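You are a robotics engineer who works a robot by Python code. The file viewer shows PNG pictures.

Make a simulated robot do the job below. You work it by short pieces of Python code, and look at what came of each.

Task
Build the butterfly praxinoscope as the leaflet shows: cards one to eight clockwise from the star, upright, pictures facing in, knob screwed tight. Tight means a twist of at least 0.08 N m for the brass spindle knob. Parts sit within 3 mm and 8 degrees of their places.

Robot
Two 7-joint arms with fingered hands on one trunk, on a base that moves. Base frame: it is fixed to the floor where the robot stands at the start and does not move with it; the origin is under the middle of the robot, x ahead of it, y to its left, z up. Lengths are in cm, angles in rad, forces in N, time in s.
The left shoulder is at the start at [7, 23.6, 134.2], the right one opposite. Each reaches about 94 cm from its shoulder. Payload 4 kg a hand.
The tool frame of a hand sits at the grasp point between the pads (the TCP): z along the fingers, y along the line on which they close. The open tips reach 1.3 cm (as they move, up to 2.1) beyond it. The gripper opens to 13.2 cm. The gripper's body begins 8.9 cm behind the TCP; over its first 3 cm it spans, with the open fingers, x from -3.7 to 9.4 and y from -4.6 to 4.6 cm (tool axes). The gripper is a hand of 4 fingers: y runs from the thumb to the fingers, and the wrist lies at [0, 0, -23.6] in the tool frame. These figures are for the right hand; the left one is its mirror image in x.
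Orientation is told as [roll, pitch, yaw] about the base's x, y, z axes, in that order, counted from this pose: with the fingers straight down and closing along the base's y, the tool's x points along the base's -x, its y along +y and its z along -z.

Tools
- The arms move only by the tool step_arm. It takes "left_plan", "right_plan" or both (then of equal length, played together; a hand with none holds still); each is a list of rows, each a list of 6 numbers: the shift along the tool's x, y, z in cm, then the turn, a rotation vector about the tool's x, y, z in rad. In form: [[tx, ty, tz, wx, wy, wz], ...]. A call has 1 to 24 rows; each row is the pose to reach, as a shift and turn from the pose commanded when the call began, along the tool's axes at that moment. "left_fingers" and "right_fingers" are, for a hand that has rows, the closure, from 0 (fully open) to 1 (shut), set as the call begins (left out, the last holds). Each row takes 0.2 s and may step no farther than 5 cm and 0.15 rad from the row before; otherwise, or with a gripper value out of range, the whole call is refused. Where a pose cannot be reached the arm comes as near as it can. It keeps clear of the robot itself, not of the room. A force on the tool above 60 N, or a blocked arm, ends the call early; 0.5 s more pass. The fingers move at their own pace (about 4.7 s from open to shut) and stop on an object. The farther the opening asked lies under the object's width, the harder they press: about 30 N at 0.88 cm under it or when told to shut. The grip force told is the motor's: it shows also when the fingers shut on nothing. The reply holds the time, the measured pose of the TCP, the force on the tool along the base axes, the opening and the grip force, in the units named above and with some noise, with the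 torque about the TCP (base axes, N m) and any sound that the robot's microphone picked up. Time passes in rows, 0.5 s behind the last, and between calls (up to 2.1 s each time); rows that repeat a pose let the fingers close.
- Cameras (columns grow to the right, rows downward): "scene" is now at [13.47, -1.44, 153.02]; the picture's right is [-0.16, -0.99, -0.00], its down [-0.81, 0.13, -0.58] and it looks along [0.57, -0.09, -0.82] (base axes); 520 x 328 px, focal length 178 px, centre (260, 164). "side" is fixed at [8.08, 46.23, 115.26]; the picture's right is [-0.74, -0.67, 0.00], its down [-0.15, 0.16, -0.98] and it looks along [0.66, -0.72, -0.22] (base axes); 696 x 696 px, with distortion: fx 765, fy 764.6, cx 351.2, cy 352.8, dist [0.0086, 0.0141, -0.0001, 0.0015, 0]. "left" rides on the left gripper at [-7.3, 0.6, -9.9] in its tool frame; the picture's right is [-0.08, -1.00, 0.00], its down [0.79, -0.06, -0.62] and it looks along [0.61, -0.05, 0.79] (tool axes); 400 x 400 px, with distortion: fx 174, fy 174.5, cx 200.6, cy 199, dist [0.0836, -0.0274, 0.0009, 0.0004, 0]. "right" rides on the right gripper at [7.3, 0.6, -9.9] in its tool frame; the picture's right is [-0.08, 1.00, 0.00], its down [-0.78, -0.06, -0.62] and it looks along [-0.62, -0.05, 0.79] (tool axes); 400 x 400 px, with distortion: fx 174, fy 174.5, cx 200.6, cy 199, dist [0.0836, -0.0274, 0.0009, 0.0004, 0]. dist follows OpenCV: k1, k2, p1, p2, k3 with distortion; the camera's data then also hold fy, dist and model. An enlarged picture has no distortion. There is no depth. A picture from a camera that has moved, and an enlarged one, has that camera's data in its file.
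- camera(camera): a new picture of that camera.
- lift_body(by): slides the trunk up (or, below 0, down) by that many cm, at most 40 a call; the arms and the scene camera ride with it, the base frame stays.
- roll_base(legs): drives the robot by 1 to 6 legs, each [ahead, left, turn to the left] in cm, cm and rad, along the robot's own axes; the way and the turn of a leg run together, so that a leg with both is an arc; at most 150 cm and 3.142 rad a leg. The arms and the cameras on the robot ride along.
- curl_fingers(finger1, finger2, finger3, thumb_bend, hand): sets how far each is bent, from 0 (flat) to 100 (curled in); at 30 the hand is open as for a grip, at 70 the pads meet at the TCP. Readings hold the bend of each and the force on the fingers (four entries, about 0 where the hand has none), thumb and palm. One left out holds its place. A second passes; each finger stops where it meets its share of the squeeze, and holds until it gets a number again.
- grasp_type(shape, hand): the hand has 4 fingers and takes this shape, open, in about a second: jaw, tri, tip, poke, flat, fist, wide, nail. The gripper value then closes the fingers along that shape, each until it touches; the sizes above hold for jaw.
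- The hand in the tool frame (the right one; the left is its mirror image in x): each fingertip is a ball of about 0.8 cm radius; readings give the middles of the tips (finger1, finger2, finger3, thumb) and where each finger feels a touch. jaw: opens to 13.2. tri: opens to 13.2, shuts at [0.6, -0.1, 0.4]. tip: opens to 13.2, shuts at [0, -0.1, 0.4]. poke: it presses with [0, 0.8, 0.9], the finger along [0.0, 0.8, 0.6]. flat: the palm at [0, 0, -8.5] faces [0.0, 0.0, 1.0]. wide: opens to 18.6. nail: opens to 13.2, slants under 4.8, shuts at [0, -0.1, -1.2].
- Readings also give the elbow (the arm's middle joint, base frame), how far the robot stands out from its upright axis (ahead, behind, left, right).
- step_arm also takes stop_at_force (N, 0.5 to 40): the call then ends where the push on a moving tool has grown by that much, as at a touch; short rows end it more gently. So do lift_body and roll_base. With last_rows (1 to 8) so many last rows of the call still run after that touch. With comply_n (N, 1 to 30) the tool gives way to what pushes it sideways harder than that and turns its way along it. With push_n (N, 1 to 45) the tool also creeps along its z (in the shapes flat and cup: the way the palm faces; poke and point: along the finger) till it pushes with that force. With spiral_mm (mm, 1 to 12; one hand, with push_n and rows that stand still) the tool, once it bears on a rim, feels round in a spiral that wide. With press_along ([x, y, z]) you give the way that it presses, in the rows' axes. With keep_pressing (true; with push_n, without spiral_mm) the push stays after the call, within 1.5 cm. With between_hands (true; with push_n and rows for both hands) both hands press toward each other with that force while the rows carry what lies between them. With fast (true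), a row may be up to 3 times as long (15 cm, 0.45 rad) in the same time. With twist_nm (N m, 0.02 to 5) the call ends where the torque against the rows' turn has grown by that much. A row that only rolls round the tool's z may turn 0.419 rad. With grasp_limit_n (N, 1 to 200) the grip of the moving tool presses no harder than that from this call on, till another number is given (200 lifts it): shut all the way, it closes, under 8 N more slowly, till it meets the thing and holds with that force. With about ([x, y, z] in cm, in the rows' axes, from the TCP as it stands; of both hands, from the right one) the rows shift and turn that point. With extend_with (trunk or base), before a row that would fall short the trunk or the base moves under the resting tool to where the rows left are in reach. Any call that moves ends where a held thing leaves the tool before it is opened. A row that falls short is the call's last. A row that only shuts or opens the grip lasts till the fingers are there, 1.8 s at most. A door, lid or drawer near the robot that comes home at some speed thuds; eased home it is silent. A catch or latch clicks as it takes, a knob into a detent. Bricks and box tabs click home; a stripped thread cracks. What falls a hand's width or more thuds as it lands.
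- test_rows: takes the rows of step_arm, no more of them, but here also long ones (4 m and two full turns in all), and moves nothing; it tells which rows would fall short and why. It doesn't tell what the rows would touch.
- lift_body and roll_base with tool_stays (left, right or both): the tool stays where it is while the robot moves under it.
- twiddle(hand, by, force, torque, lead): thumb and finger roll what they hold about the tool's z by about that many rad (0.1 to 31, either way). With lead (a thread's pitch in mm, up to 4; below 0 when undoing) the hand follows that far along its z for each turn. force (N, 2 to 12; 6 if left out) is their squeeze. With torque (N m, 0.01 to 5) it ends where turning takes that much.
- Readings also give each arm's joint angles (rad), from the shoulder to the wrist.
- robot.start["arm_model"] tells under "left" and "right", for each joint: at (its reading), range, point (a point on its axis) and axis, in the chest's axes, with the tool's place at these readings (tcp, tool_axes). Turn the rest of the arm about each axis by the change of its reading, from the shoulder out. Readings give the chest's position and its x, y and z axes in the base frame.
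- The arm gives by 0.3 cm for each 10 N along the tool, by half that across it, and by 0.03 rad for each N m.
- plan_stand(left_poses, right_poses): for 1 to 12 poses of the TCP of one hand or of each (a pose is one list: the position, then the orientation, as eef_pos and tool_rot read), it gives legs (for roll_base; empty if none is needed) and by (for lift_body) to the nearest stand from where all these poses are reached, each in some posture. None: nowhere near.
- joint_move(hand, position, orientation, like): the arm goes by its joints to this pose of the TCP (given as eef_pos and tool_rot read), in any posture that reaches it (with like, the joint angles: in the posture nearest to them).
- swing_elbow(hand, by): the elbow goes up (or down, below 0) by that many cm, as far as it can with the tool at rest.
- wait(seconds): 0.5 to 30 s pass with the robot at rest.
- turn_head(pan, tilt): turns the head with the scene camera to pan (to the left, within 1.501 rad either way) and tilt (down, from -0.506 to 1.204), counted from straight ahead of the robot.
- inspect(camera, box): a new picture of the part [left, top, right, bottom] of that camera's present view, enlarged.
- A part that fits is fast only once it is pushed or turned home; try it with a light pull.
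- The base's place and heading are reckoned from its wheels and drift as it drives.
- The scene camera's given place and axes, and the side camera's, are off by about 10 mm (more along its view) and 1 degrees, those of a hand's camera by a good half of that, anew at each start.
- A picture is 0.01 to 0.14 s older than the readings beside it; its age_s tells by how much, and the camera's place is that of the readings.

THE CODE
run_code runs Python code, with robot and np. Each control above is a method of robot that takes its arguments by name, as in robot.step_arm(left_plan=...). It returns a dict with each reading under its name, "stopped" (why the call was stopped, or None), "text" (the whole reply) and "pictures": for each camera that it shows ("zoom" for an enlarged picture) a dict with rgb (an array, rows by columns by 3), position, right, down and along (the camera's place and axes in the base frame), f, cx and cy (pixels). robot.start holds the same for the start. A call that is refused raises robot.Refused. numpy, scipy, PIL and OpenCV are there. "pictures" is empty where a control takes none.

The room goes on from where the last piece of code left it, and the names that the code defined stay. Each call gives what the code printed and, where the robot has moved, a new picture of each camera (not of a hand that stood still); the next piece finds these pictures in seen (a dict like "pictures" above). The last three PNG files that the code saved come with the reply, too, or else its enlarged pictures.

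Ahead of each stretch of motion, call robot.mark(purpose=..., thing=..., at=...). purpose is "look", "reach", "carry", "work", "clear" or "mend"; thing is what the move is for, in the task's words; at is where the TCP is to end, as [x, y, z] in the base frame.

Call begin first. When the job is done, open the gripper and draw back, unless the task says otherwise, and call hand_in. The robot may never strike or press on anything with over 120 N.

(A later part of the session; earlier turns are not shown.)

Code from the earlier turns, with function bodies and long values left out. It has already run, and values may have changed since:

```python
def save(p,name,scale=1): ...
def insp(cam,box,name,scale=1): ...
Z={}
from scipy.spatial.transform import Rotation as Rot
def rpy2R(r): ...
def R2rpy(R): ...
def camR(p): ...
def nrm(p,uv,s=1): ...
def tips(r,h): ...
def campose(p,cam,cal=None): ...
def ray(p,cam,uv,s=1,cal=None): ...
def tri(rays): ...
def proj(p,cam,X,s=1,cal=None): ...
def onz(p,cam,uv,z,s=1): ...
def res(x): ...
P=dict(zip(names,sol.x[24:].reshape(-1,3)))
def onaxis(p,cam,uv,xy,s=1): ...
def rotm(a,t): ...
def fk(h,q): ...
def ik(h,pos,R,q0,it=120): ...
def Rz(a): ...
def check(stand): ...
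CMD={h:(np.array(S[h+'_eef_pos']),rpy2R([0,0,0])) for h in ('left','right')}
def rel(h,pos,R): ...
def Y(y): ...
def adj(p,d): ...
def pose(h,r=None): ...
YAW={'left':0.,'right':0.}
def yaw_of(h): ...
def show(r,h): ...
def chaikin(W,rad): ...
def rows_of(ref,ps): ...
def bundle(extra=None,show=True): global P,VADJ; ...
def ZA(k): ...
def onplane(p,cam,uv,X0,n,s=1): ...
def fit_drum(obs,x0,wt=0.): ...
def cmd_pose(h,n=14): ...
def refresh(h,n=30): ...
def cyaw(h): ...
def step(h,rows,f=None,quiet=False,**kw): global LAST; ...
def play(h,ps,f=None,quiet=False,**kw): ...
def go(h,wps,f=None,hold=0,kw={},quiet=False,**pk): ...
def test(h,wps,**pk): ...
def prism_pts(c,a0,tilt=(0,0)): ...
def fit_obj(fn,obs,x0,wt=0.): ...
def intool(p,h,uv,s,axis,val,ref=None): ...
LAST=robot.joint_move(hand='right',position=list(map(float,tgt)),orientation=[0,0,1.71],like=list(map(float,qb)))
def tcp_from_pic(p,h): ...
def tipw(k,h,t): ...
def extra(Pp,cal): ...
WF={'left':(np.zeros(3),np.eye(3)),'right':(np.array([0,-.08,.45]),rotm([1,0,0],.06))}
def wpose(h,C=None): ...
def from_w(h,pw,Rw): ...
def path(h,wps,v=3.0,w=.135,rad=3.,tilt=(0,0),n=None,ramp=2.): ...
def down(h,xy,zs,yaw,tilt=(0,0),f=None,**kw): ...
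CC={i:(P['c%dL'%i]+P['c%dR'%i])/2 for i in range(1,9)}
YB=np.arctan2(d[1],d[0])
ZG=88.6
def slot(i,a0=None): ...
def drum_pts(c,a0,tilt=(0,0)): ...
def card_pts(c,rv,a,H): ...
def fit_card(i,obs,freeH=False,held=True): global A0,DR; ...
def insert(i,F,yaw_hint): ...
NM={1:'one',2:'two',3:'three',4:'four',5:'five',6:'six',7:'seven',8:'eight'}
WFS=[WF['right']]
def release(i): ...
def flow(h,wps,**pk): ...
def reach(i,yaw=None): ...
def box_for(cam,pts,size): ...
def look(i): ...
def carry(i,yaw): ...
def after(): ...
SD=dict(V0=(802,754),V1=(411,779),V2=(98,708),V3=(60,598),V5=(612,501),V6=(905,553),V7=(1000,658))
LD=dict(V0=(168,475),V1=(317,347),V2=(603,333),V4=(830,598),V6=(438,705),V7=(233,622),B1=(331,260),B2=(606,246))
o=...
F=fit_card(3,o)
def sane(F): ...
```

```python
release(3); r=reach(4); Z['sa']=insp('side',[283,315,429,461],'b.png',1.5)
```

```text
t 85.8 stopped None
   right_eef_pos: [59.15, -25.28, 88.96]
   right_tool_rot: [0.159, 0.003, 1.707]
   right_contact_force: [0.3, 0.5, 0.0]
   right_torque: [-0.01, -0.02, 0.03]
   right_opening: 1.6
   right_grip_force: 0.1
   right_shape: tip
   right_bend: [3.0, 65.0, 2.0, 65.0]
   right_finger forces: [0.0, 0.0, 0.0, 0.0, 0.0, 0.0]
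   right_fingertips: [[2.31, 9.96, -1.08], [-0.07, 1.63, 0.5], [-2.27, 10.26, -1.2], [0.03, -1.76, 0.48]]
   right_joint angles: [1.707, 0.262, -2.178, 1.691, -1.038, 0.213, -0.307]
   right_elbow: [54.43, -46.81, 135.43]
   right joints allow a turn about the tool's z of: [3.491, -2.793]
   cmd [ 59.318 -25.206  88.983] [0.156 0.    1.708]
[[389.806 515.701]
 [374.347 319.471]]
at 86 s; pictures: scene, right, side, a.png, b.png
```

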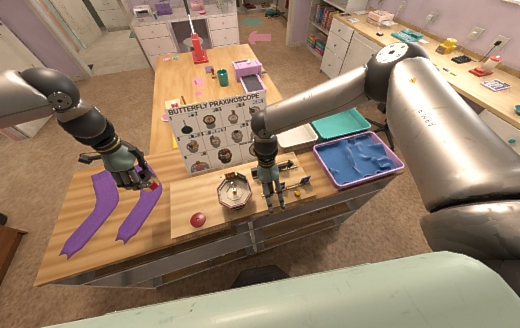

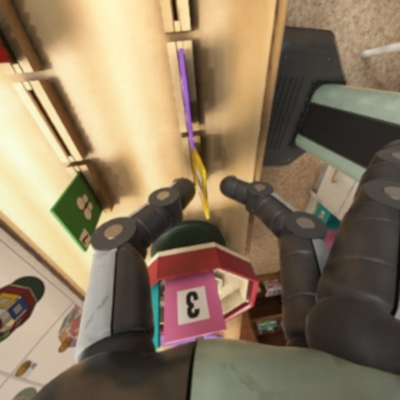

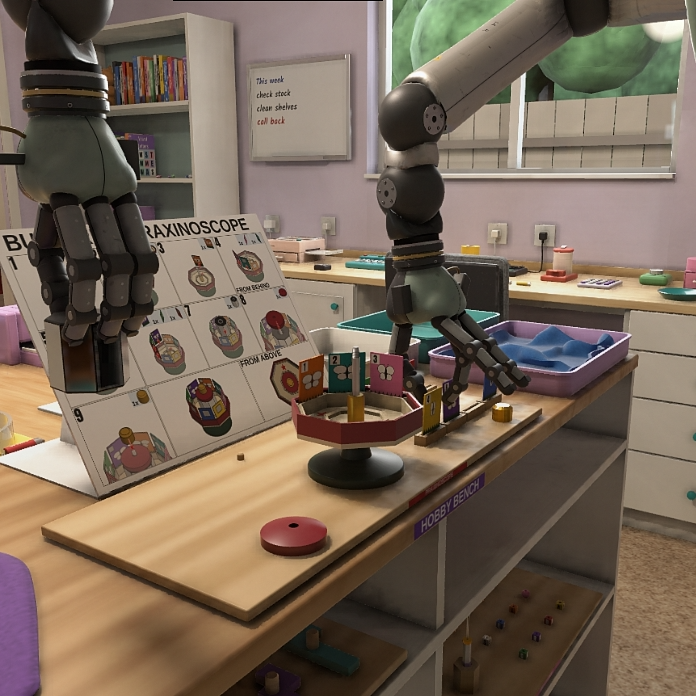

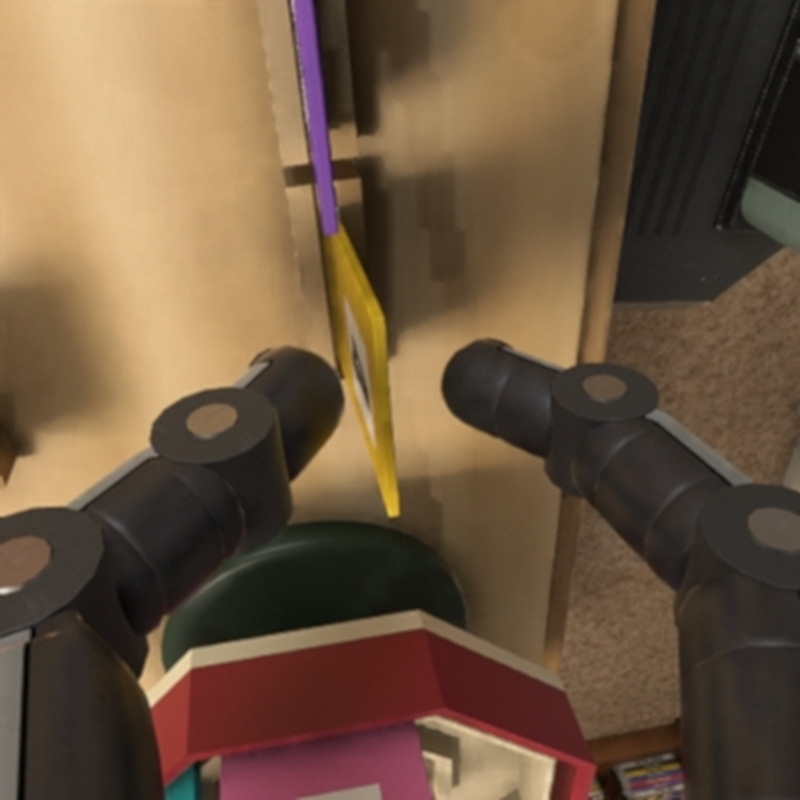

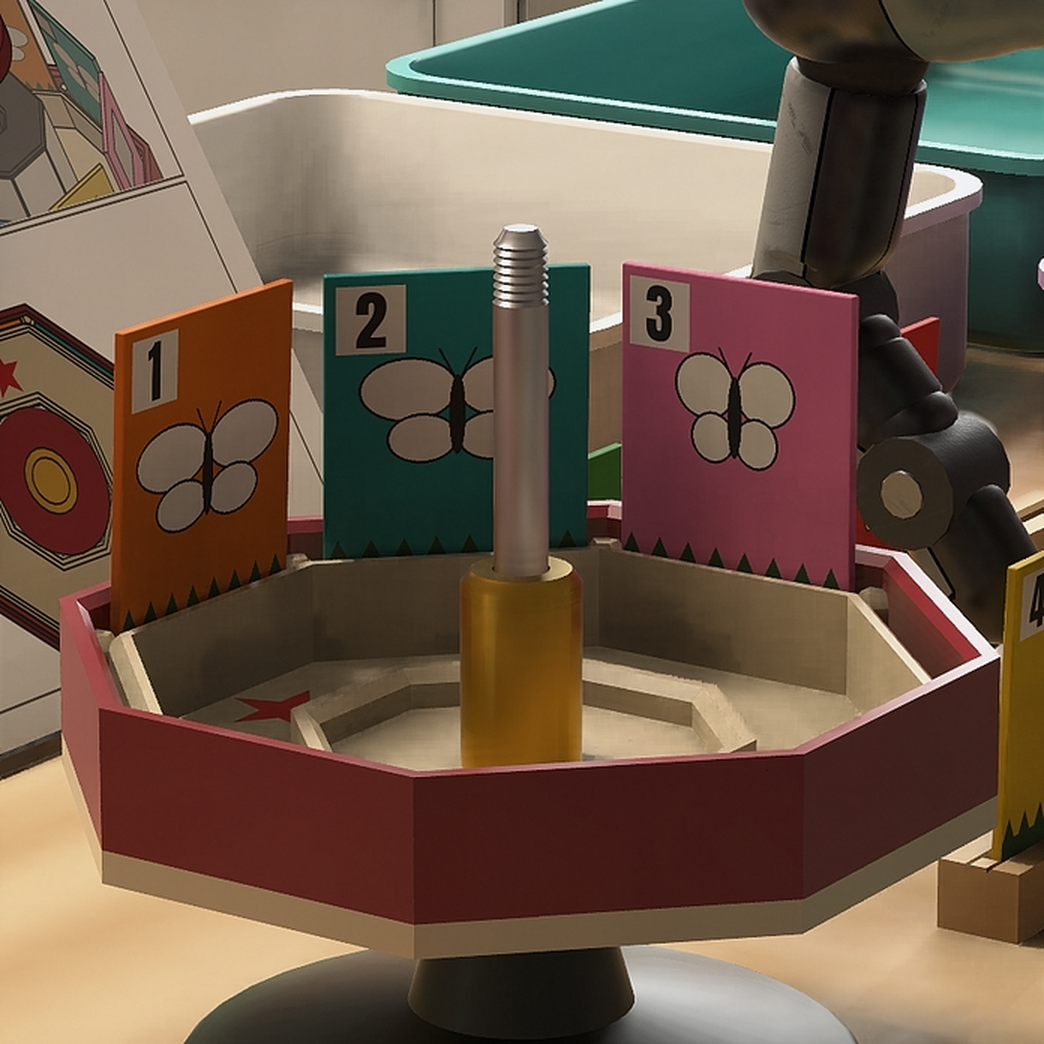

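```python
Z['q1']=insp('side',[400,345,516,461],'a.png',1.5)
Z['q2']=insp('right',[110,20,310,240],'b.png',2.5)
Z['q3']=insp('scene',[228,155,315,210],'c.png',2)
for k,c,s in (('q1','side',1.5),('q2','right',2.5),('q3','scene',2)):
    print(k,Z[k]['age_s'],{n:tuple(np.round(proj(Z[k],c,P[n],s)).astype(int).tolist()) for n in ['c4L','c4R','c8L','c8R','c5L','c5R','c6L','c6R','c7L','c7R','KT']})
```

```text
q1 0.054 {'c4L': (223, 444), 'c4R': (376, 372), 'c8L': (425, 347), 'c8R': (561, 282), 'c5L': (773, 179), 'c5R': (888, 124), 'c6L': (-14, 185), 'c6R': (125, 130), 'c7L': (-440, 353), 'c7R': (-273, 288), 'KT': (923, 538)}
q2 0.049 {'c4L': (489, 900), 'c4R': (471, 673), 'c8L': (461, 570), 'c8R': (421, 127), 'c5L': (215, -2272), 'c5R': (-1339, -20532), 'c6L': (-740, 213), 'c6R': (-1558, -814), 'c7L': (-74, 1050), 'c7R': (-224, 860), 'KT': (695, -435)}
q3 0.049 {'c4L': (416, 410), 'c4R': (535, 377), 'c8L': (575, 366), 'c8R': (690, 332), 'c5L': (881, 278), 'c5R': (991, 248), 'c6L': (599, 114), 'c6R': (705, 86), 'c7L': (304, 192), 'c7R': (415, 163), 'KT': (833, 450)}
at 86 s; pictures: a.png, b.png, c.png
```

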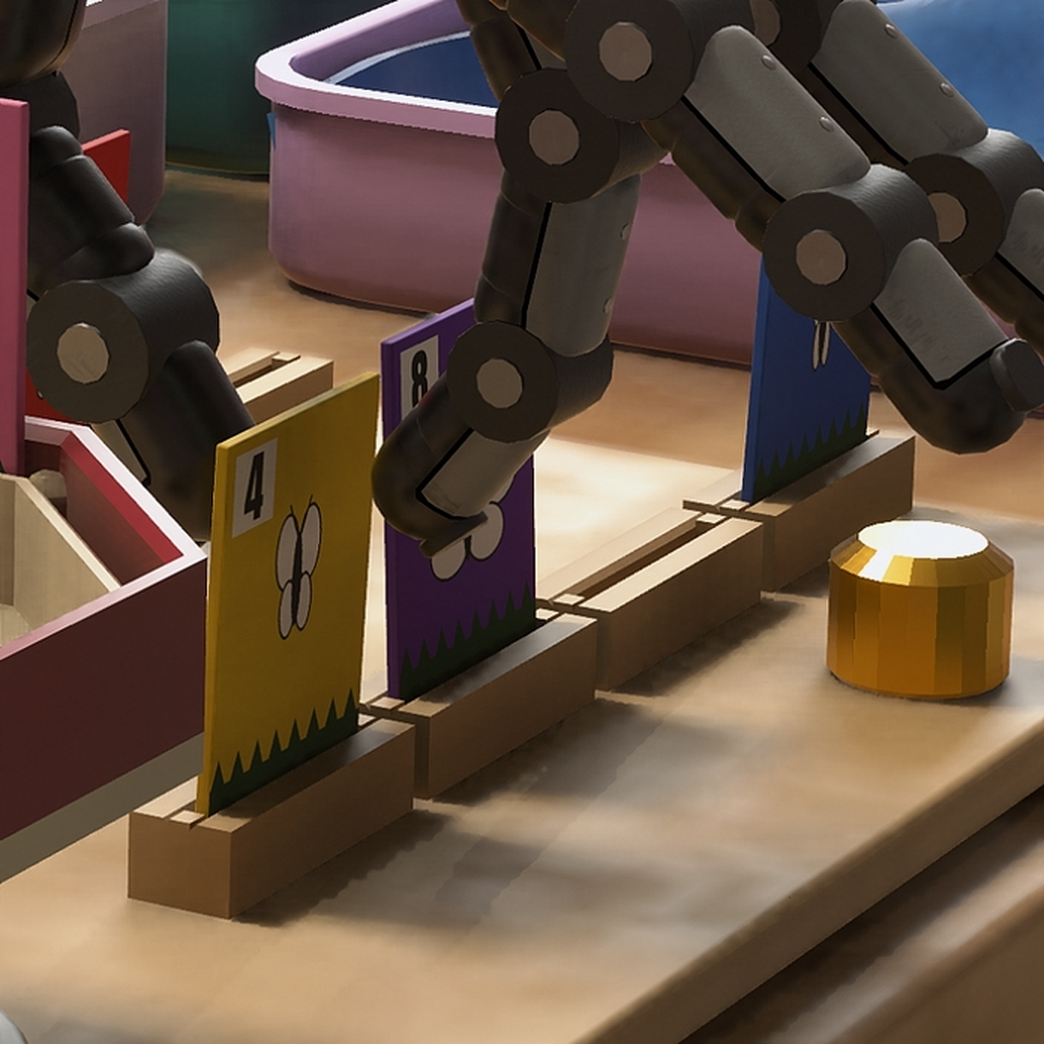

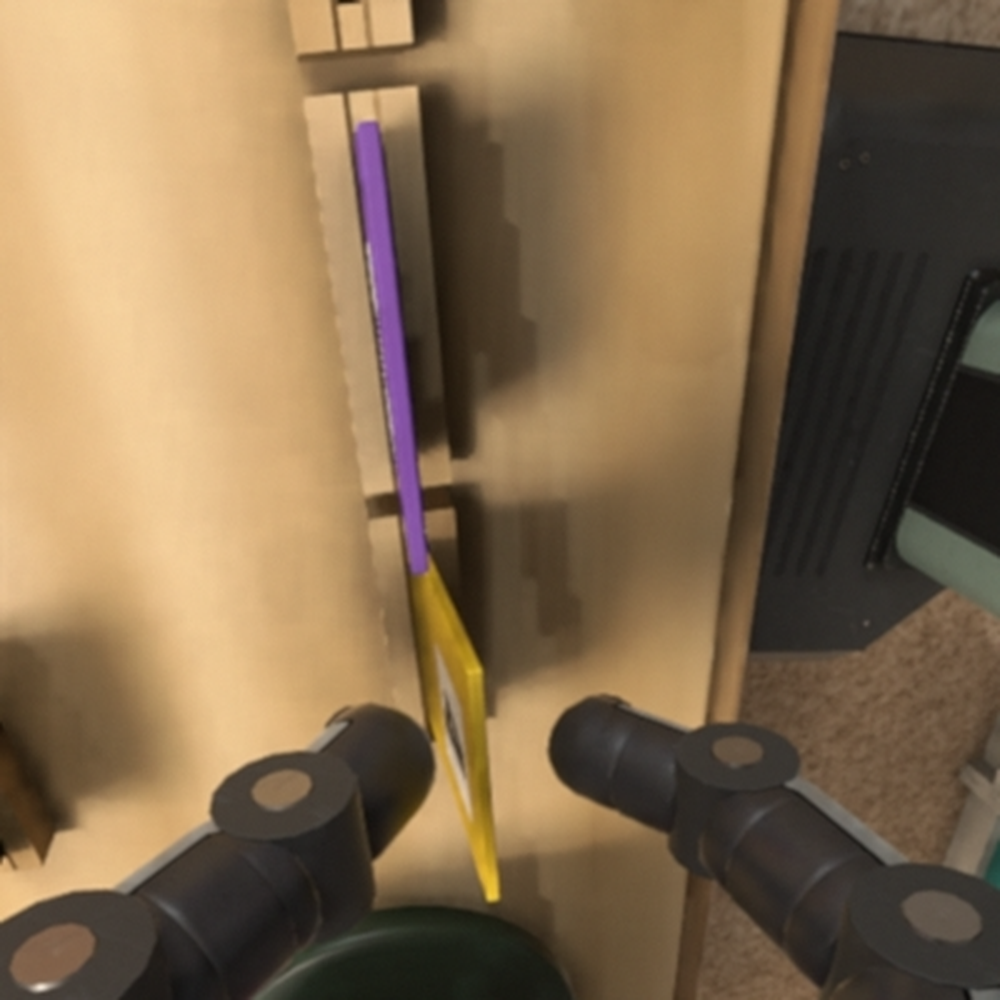

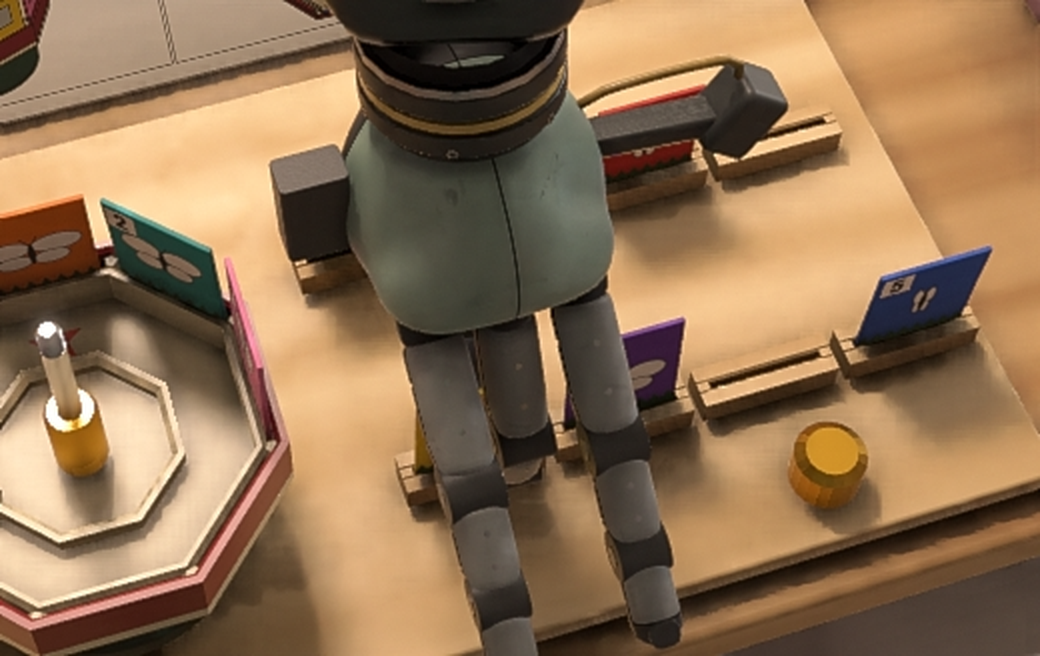

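```python
n8L=tri([ray(Z['q1'],'side',(388,338),1.5),ray(Z['q2'],'right',(419,573),2.5)]); n8R=tri([ray(Z['q3'],'scene',(685,319),2),ray(Z['q2'],'right',(367,122),2.5)])
print(n8L-P['c8L'],n8R-P['c8R'])
r=carry(4,-0.65)
```

```text
[0.544 0.044 0.033] [0.503 0.027 0.054]
[0.0, 8.6, 0.1, 0.1, 9.2, 0.1] [[2.19, 9.45, -0.54], [0.0, 0.65, 0.51], [-2.33, 9.56, -0.57], [-0.01, -0.85, 0.39]] [None, [0.03, 0.16, 0.27], None, [0.01, -0.12, 0.49]]
t 92.7 stopped None
   right_eef_pos: [56.33, -16.68, 97.13]
   right_tool_rot: [0.157, 0.002, -0.662]
   right_contact_force: [-0.6, -0.5, -0.6]
   right_torque: [0.03, 0.01, 0.0]
   right_opening: 0.0
   right_grip_force: 10.4
   right_shape: tip
   right_bend: [19.0, 71.0, 26.0, 70.0]
   right_finger forces: [0.0, 8.6, 0.1, 0.0, 8.5, 0.0]
   right_fingertips: [[2.3, 8.57, 0.09], [0.0, 0.65, 0.51], [-2.29, 7.79, 0.35], [-0.01, -0.85, 0.39]]
   right_touch: [-, [-0.05, 0.05, 0.29], -, [0.01, -0.15, 0.43]]
   right_joint angles: [1.682, 0.305, -1.85, 2.011, -1.189, -0.119, 2.346]
   right_elbow: [53.9, -47.88, 135.96]
   right joints allow a turn about the tool's z of: [0.698, -5.585]
   cmd [ 56.356 -16.622  97.083] [ 0.156  0.    -0.659]
rh {'TL': (344, 813), 'TR': (325, 540), 'BL': (280, 584), 'BR': (256, 357), 'V0': (452, -15), 'V1': (827, -59), 'V2': (988, 205), 'V3': (894, 501), 'V4': (681, 683), 'V5': (443, 722), 'V6': (251, 600), 'V7': (213, 309)}
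sh {'TL': (886, 135), 'TR': (958, 194), 'BL': (880, 531), 'BR': (951, 608), 'V0': (802, 754), 'V1': (412, 778), 'V2': (99, 708), 'V3': (59, 599), 'V4': (276, 517), 'V5': (612, 500), 'V6': (905, 554), 'V7': (998, 657)}
lh {'TL': (392, 1009), 'TR': (210, 949), 'BL': (429, 713), 'BR': (270, 649), 'V0': (172, 479), 'V1': (319, 349), 'V2': (604, 335), 'V3': (820, 447), 'V4': (833, 598), 'V5': (674, 698), 'V6': (440, 707), 'V7': (236, 624)}
at 93 s; pictures: scene, right, side, a.png, b.png, c.png
```

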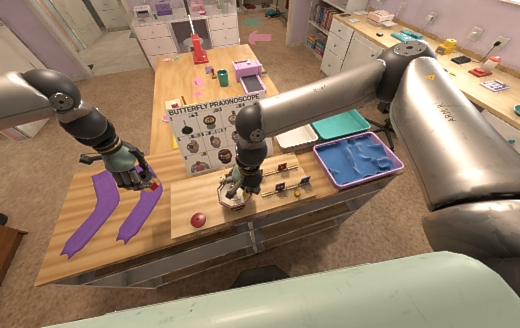

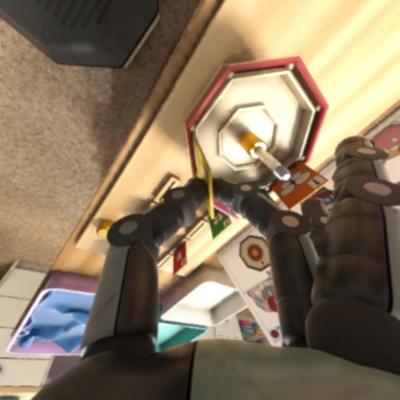

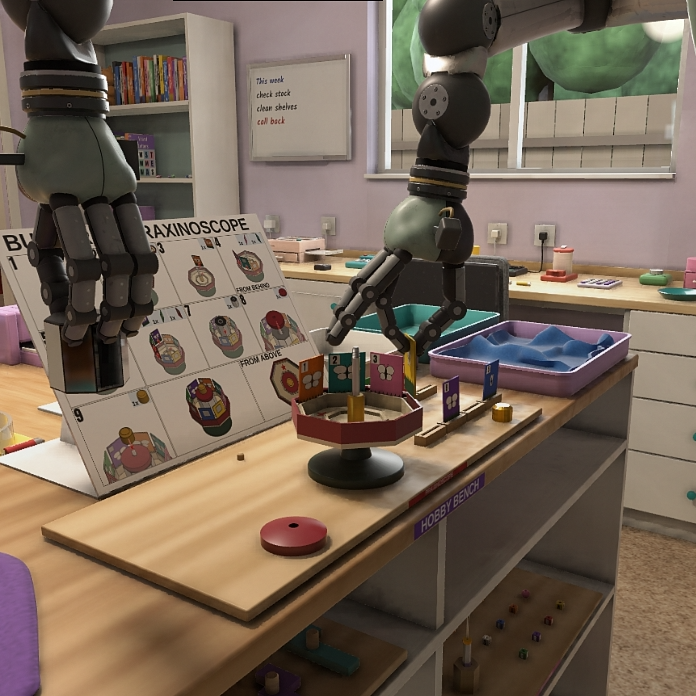

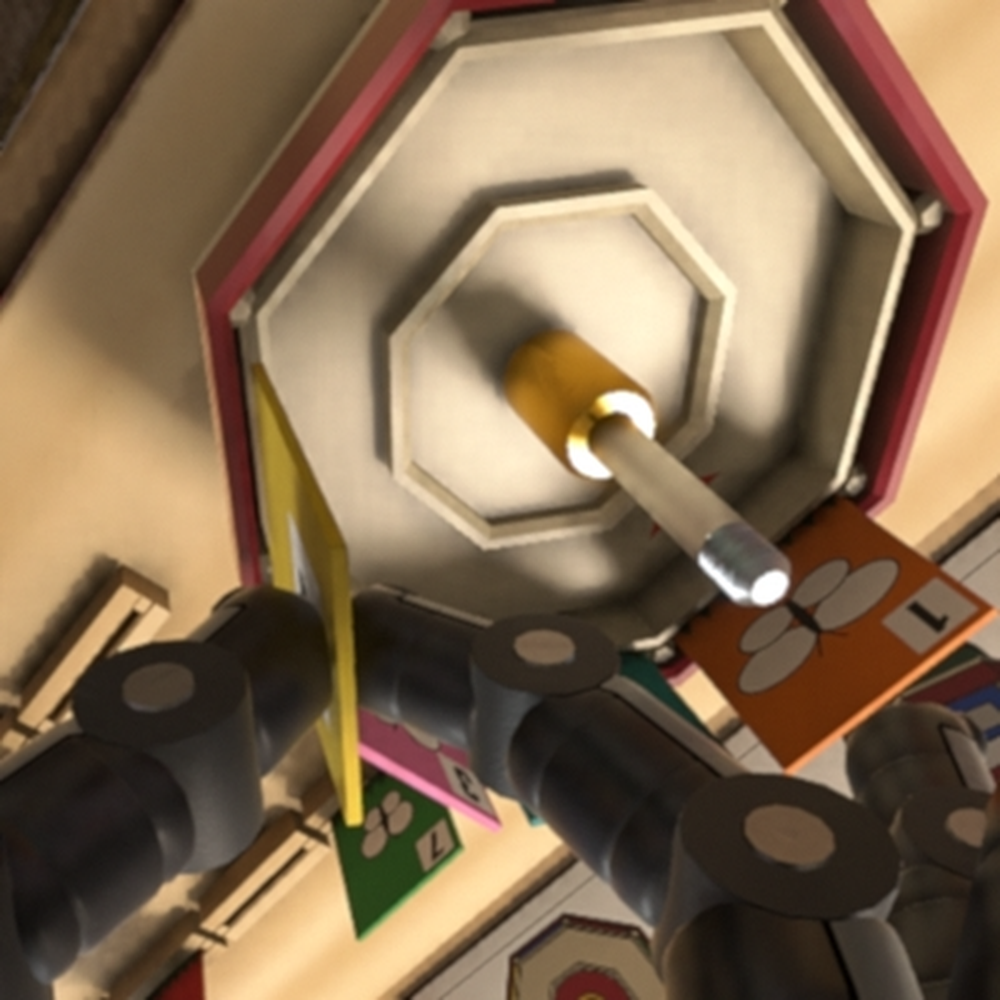

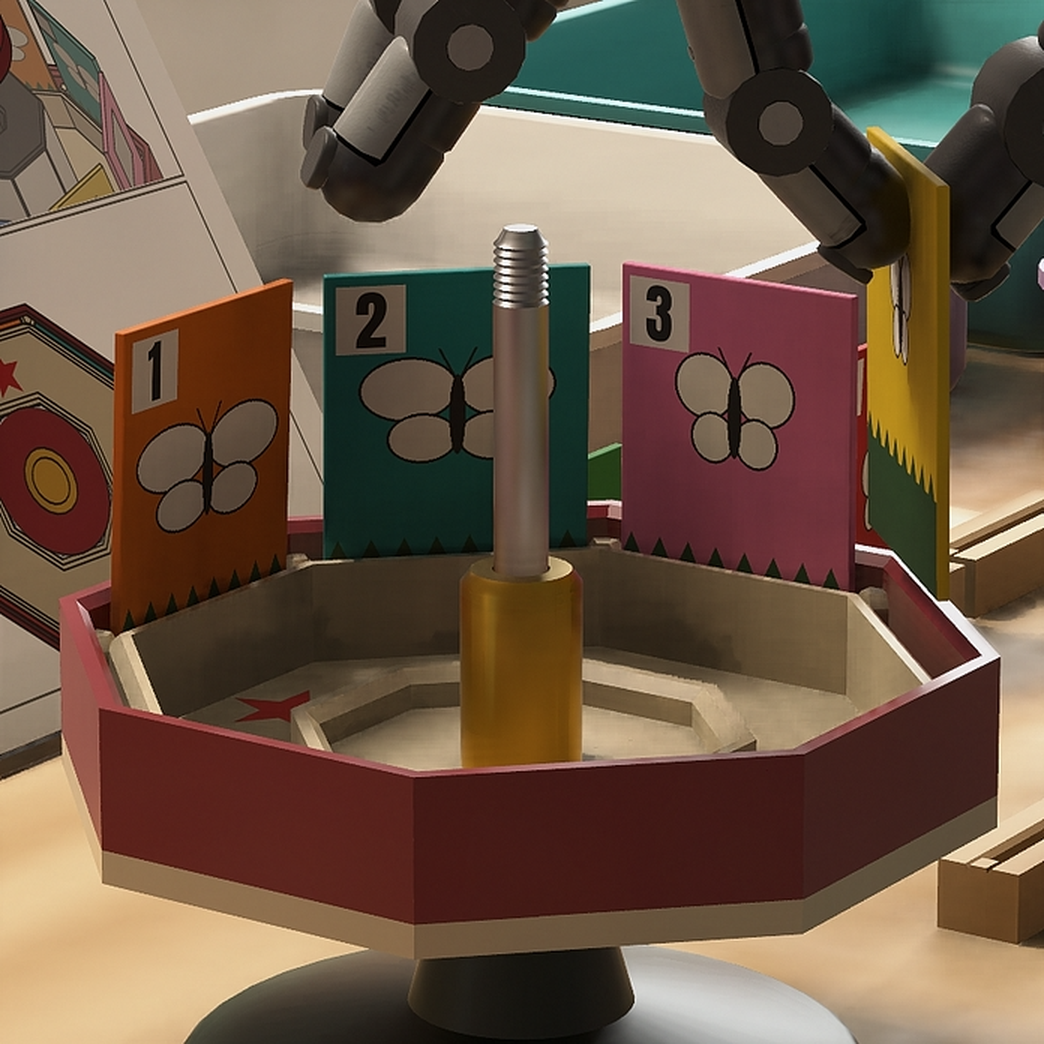

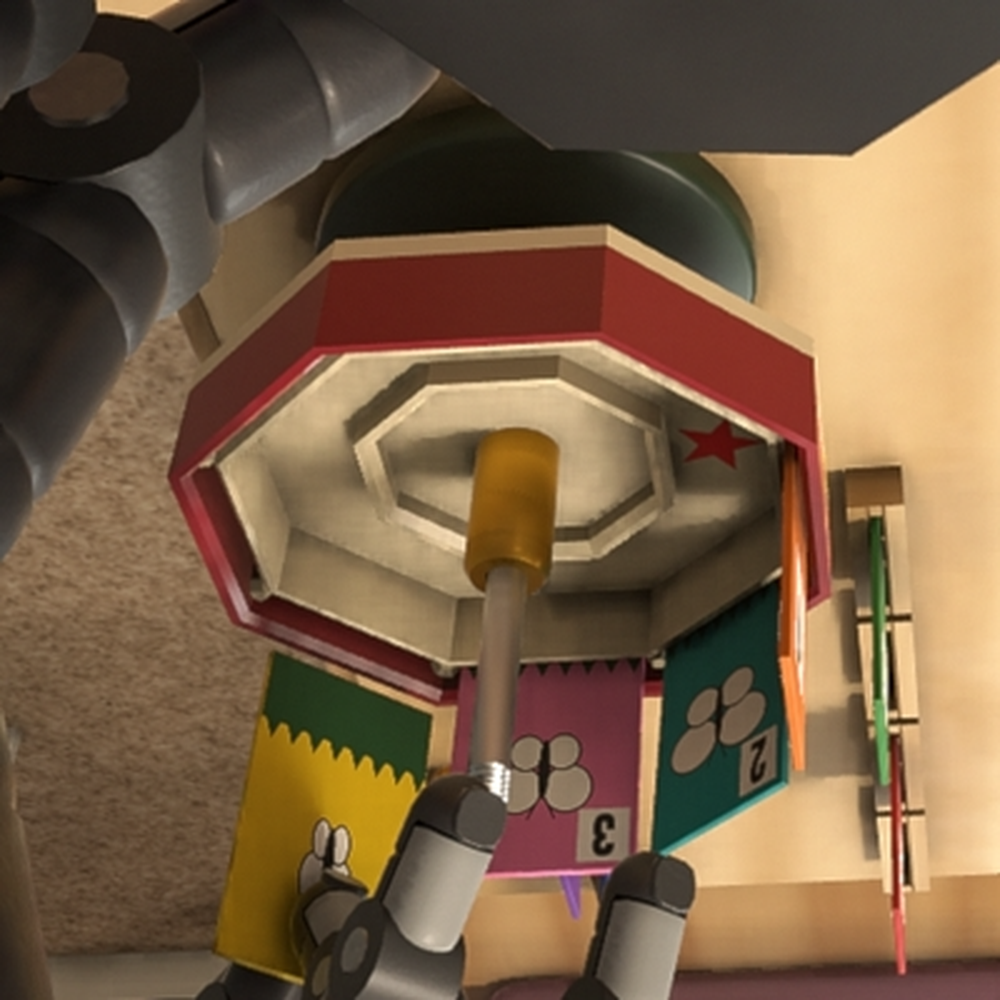

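```python
SD=dict(V0=(803,754),V1=(413,779),V2=(99,708),V3=(59,598),V5=(611,501),V6=(904,553),V7=(1001,658))
LD=dict(V0=(168,475),V1=(316,347),V2=(602,333),V4=(830,598),V6=(439,705),V7=(234,623),B1=(331,260),B2=(605,246))
o=[(Z['rh'],'right',2.5,dict(TR=(338,548),TL=(354,825),BR=(258,365),V7=(203,315),V2=(987,203),V3=(893,502),I7=(270,322),I0=(464,63),I1=(764,28),I2=(901,231),Q7=(391,336),Q6=(393,477),Q5=(484,549),Q0=(497,207),Q1=(651,188),Q2=(737,290),ST=(769,586))),
(Z['sh'],'side',1.5,dict(SD,TL=(873,128),TR=(942,185),BR=(941,600))),
(Z['lh'],'left',2.5,dict(LD,BRf=(273,652),BLf=(432,714),TR=(214,951)))]
F=fit_card(4,o)
if sane(F):
    r=insert(4,F,-.65); WFS.append(F['wf']); after()
```

```text
residual right V7 [ 2.023 -5.087]
drum [ 59.934 -12.024  88.13    0.128  -0.     -0.001] H 6.151
bottom - slot (out, along, z): [-0.09   0.081  2.782] sd [0.026 0.03  0.019]
turn (in-plane, lean, yaw): [ 0.003 -0.017 -0.009] sd [0.004 0.004 0.005]
in hand [-0.089  0.004  0.274] [ 0.173 -0.003  0.007]
t 95.3 stopped None
   right_eef_pos: [56.21, -16.75, 94.34]
   right_tool_rot: [0.173, 0.004, -0.653]
   right_contact_force: [-0.4, 0.2, 0.7]
   right_torque: [-0.04, 0.0, 0.0]
   right_opening: 0.0
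   right_grip_force: 10.4
   right_shape: tip
   right_bend: [19.0, 71.0, 26.0, 70.0]
   right_finger forces: [0.0, 8.5, 0.0, 0.0, 8.6, 0.0]
   right_fingertips: [[2.3, 8.57, 0.09], [0.0, 0.65, 0.51], [-2.29, 7.79, 0.35], [-0.01, -0.85, 0.39]]
   right_touch: [-, [-0.01, 0.08, 0.35], -, [0.01, -0.09, 0.46]]
   right_joint angles: [1.639, 0.309, -1.901, 2.0, -1.129, -0.187, 2.307]
   right_elbow: [54.0, -48.06, 134.38]
   right joints allow a turn about the tool's z of: [0.698, -5.585]
   cmd [ 56.191 -16.73   94.265] [ 0.173  0.003 -0.65 ]
at 95 s; pictures: scene, right, side, a.png, b.png
```

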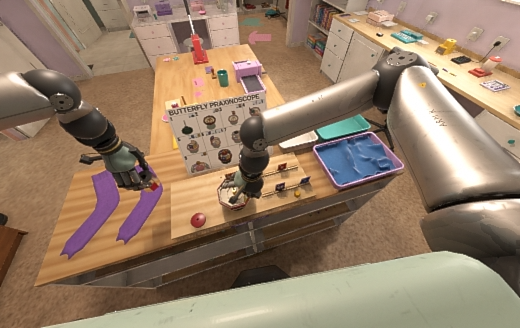

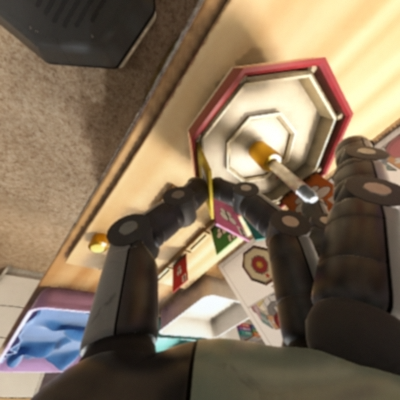

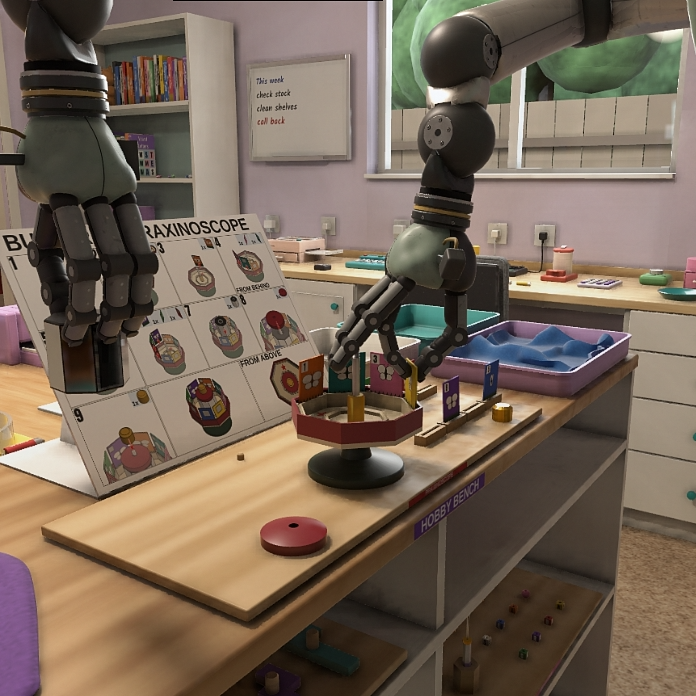

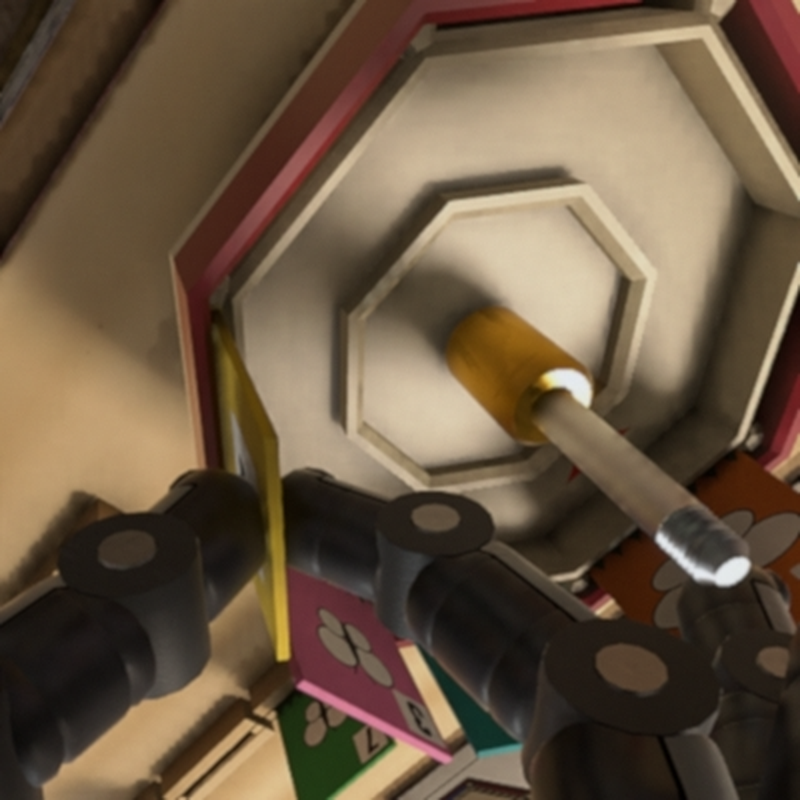

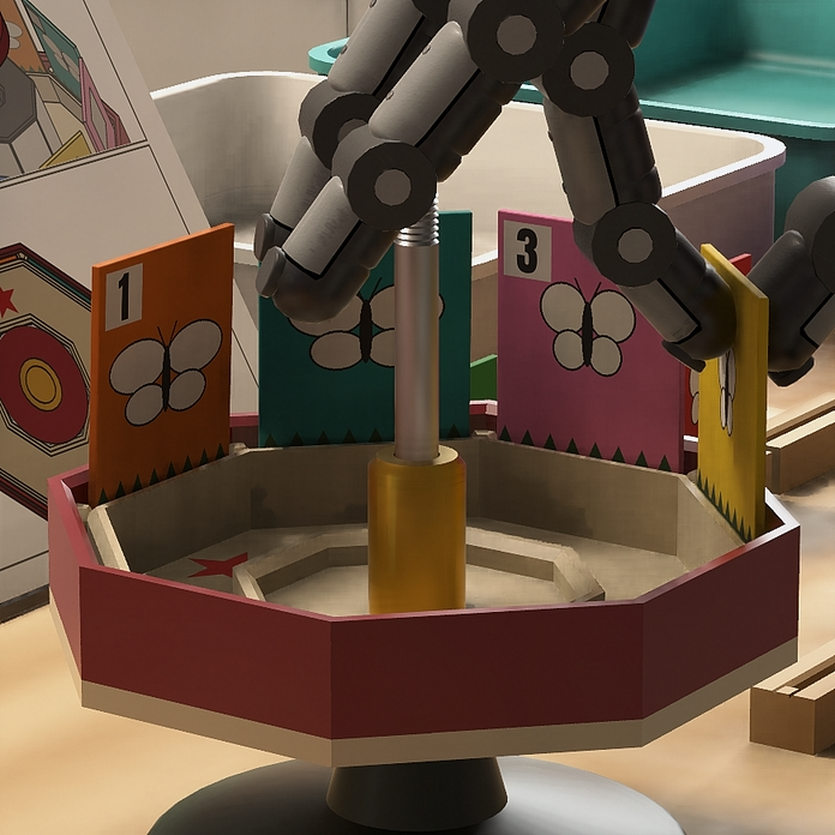

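```python
s5,a5=slot(5); ch=np.array(LAST['chest position'])
for y in (a5+np.pi/2,a5+np.pi/2+2*np.pi):
    c=CC[5]; wp=[[56.2,-16.7,100,-.65],[c[0],c[1],96,YB],[c[0],c[1],ZG,YB],[c[0],c[1],99.5,YB]]
    wp+=[list(np.array([c[0],c[1],99.5,YB])*(1-t)+t*np.array([s5[0],s5[1],103,y])) for t in (.25,.5,.75,1)]+[[s5[0],s5[1],96.7,y],[s5[0],s5[1],94,y]]
    ps=[from_w('right',w[:3],Y(w[3])) for w in wp]
    print(y,robot.test_rows(right_plan=[list(map(float,x)) for x in rows_of(CMD['right'],ps)])['text'])
    q0=np.array(LAST['right_joint angles']); q0[6]=2.9 if y<0 else -2.9
    for k in (-3,-1): print(ik('right',ps[k][0]-ch,ps[k][1],q0,200))
```

```text
-1.442347262629894 right hand would fall short: row 8, 9, 10 (row 8: joint 5, 7 at its end (1 is at the shoulder); short by 2.5 cm and 0.262 rad; another posture of the arm reaches the last pose; with extend_with the robot looks for a place from which the rows are in reach)
right fingertips at the last pose, as now bent (base frame): [[62.0, -9.3, 95.7], [54.7, -12.6, 94.0], [61.9, -14.0, 95.3], [53.2, -12.8, 93.9]]
(array([ 1.712,  0.114, -1.664,  2.01 , -1.466, -0.074,  3.002]), np.float64(3.330702562987529), np.float64(0.0))
(array([ 1.443,  0.112, -1.694,  1.908, -1.466, -0.337,  3.002]), np.float64(2.7777681453001595), np.float64(0.0))
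4.840838044549692 right hand would fall short: row 5, 6, 7, 8, 9, 10 (row 5: joint 5, 7 at its end (1 is at the shoulder); short by 3.0 cm and 2.077 rad; another posture of the arm reaches the last pose; with extend_with the robot looks for a place from which the rows are in reach)
right fingertips at the last pose, as now bent (base frame): [[62.0, -9.3, 95.7], [54.7, -12.6, 94.0], [61.9, -14.0, 95.3], [53.2, -12.8, 93.9]]
(array([ 2.103,  0.005, -2.035,  2.063, -0.977,  0.105, -2.837]), np.float64(4.193739105317501e-14), np.float64(0.16458566418404885))
(array([ 1.862, -0.037, -2.118,  1.972, -0.988, -0.101, -2.899]), np.float64(4.9587754402872274e-14), np.float64(0.10335920645170393))
at 95 s; pictures: scene, side
```

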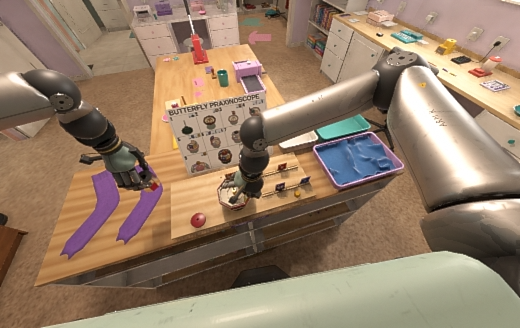

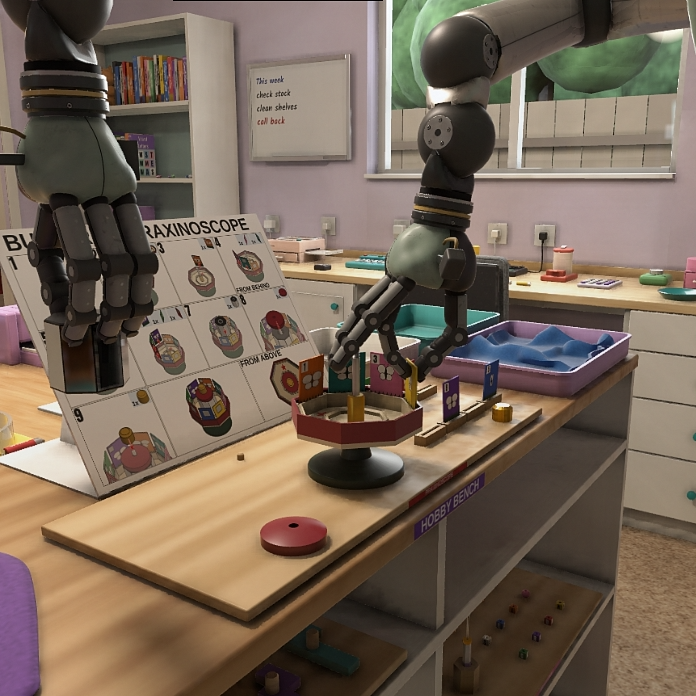

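```python
def rows_of(ref,ps):
    out=[]; prev=np.zeros(3)
    for p in ps:
        rv=Rot.from_matrix(ref[1].T@p[1]).as_rotvec(); n=np.linalg.norm(rv)
        if n>1e-6:
            alt=rv*(1-2*np.pi/n)
            if np.linalg.norm(alt-prev)<np.linalg.norm(rv-prev): rv=alt
        prev=rv; out.append(np.concatenate([ref[1].T@(p[0]-ref[0]),rv]))
    return out
for ex in (0,.05,.1,.2):
    y=a5+np.pi/2+2*np.pi+ex
    c=CC[5]; wp=[[56.2,-16.7,100,-.65],[c[0],c[1],96,YB],[c[0],c[1],ZG,YB],[c[0],c[1],99.5,YB]]
    wp+=[list(np.array([c[0],c[1],99.5,YB])*(1-t)+t*np.array([s5[0],s5[1],103,y])) for t in (.25,.5,.75,1)]+[[s5[0],s5[1],96.7,y],[s5[0],s5[1],94,y]]
    ps=[from_w('right',w[:3],Y(w[3])) for w in wp]
    print(y,robot.test_rows(right_plan=[list(map(float,x)) for x in rows_of(CMD['right'],ps)])['text'].split('\n')[0])
```

```text
4.840838044549692 every row is in reach
4.8908380445496915 every row is in reach
4.940838044549691 every row is in reach
5.040838044549692 every row is in reach
at 95 s; pictures: scene, side
```

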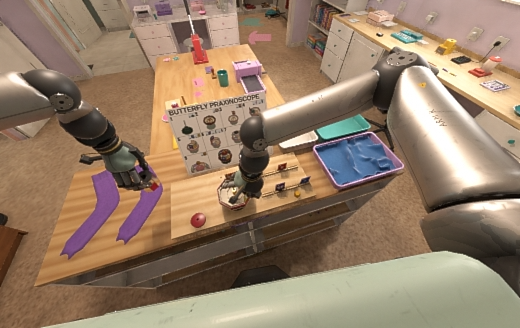

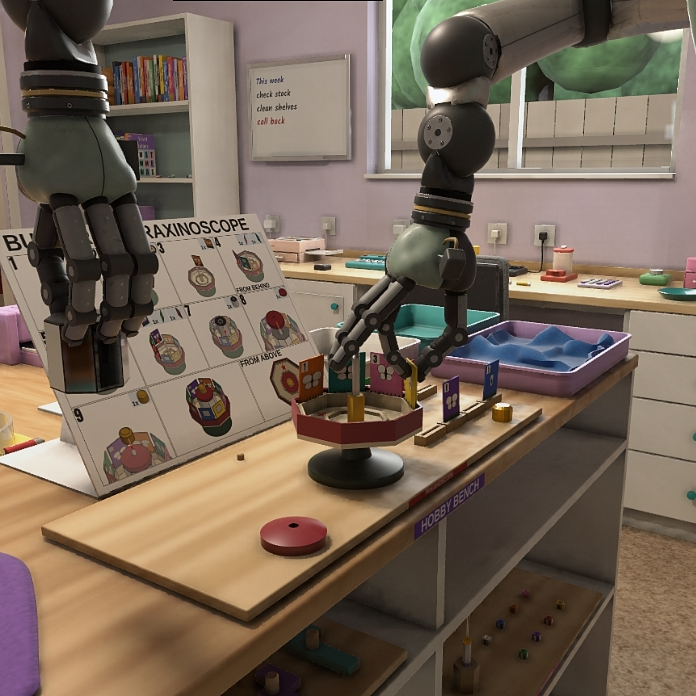

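```python
def reach(i,yaw=None):
    yaw=YB if yaw is None else yaw; c=CC[i]
    WF['right']=(np.array([0,-.08,.34]),rotm([1,0,0],.168))
    p=wpose('right')[0]; y0=YAW['right']
    robot.mark(purpose='reach',thing='card '+NM[i],at=list(map(float,from_w('right',[c[0],c[1],ZG],Y(yaw))[0])))
    r=flow('right',[[p[0],p[1],101,y0],[c[0],c[1],97.5,yaw],[c[0],c[1],ZG,yaw]],v=2.6,rad=[3,3.5],ramp=2.5,w=.14)
    Z['rg']=insp('right',[110,90,310,290],'a.png',2)
    print(proj(Z['rg'],'right',[P['c%dL'%i],P['c%dR'%i]],2))
    Z['sa']=insp('side',[283,300,503,520],'b.png',1.5)
    print({n:tuple(np.round(proj(Z['sa'],'side',P[n],1.5)).astype(int).tolist()) for n in ['c8L','c8R','c6L','c6R']})
    return r
release(4); r=reach(5)
Z['q3']=insp('scene',[210,155,297,210],'c.png',2)
print({n:tuple(np.round(proj(Z['q3'],'scene',P[n],2)).astype(int).tolist()) for n in ['c8L','c8R','c6L','c6R','c7L','c7R','ST']})
```

```text
fast, w 0.15
t 102.1 stopped None
   right_eef_pos: [61.7, -42.01, 89.05]
   right_tool_rot: [0.17, 0.002, 1.706]
   right_contact_force: [-0.3, 0.7, 0.3]
   right_torque: [0.02, 0.04, -0.02]
   right_opening: 1.77
   right_grip_force: 0.1
   right_shape: tip
   right_bend: [1.0, 65.0, 1.0, 65.0]
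   right_finger forces: [0.0, 0.1, 0.0, 0.0, 0.0, 0.1]
   right_fingertips: [[2.4, 10.24, -1.24], [-0.04, 1.61, 0.54], [-2.33, 10.26, -1.22], [0.01, -1.83, 0.44]]
   right_joint angles: [1.712, 0.628, -2.211, 1.676, -1.114, 0.185, -0.695]
   right_elbow: [49.63, -58.76, 135.06]
   right joints allow a turn about the tool's z of: [3.84, -2.443]
   cmd [ 61.713 -41.804  88.949] [0.168 0.    1.708]
[[396.399 510.73 ]
 [382.83  320.339]]
{'c8L': (779, 396), 'c8R': (851, 362), 'c6L': (548, 311), 'c6R': (621, 282)}
{'c8L': (788, 370), 'c8R': (903, 337), 'c6L': (812, 119), 'c6R': (918, 91), 'c7L': (517, 197), 'c7R': (628, 168), 'ST': (263, 335)}
at 102 s; pictures: scene, right, side, a.png, b.png, c.png
```

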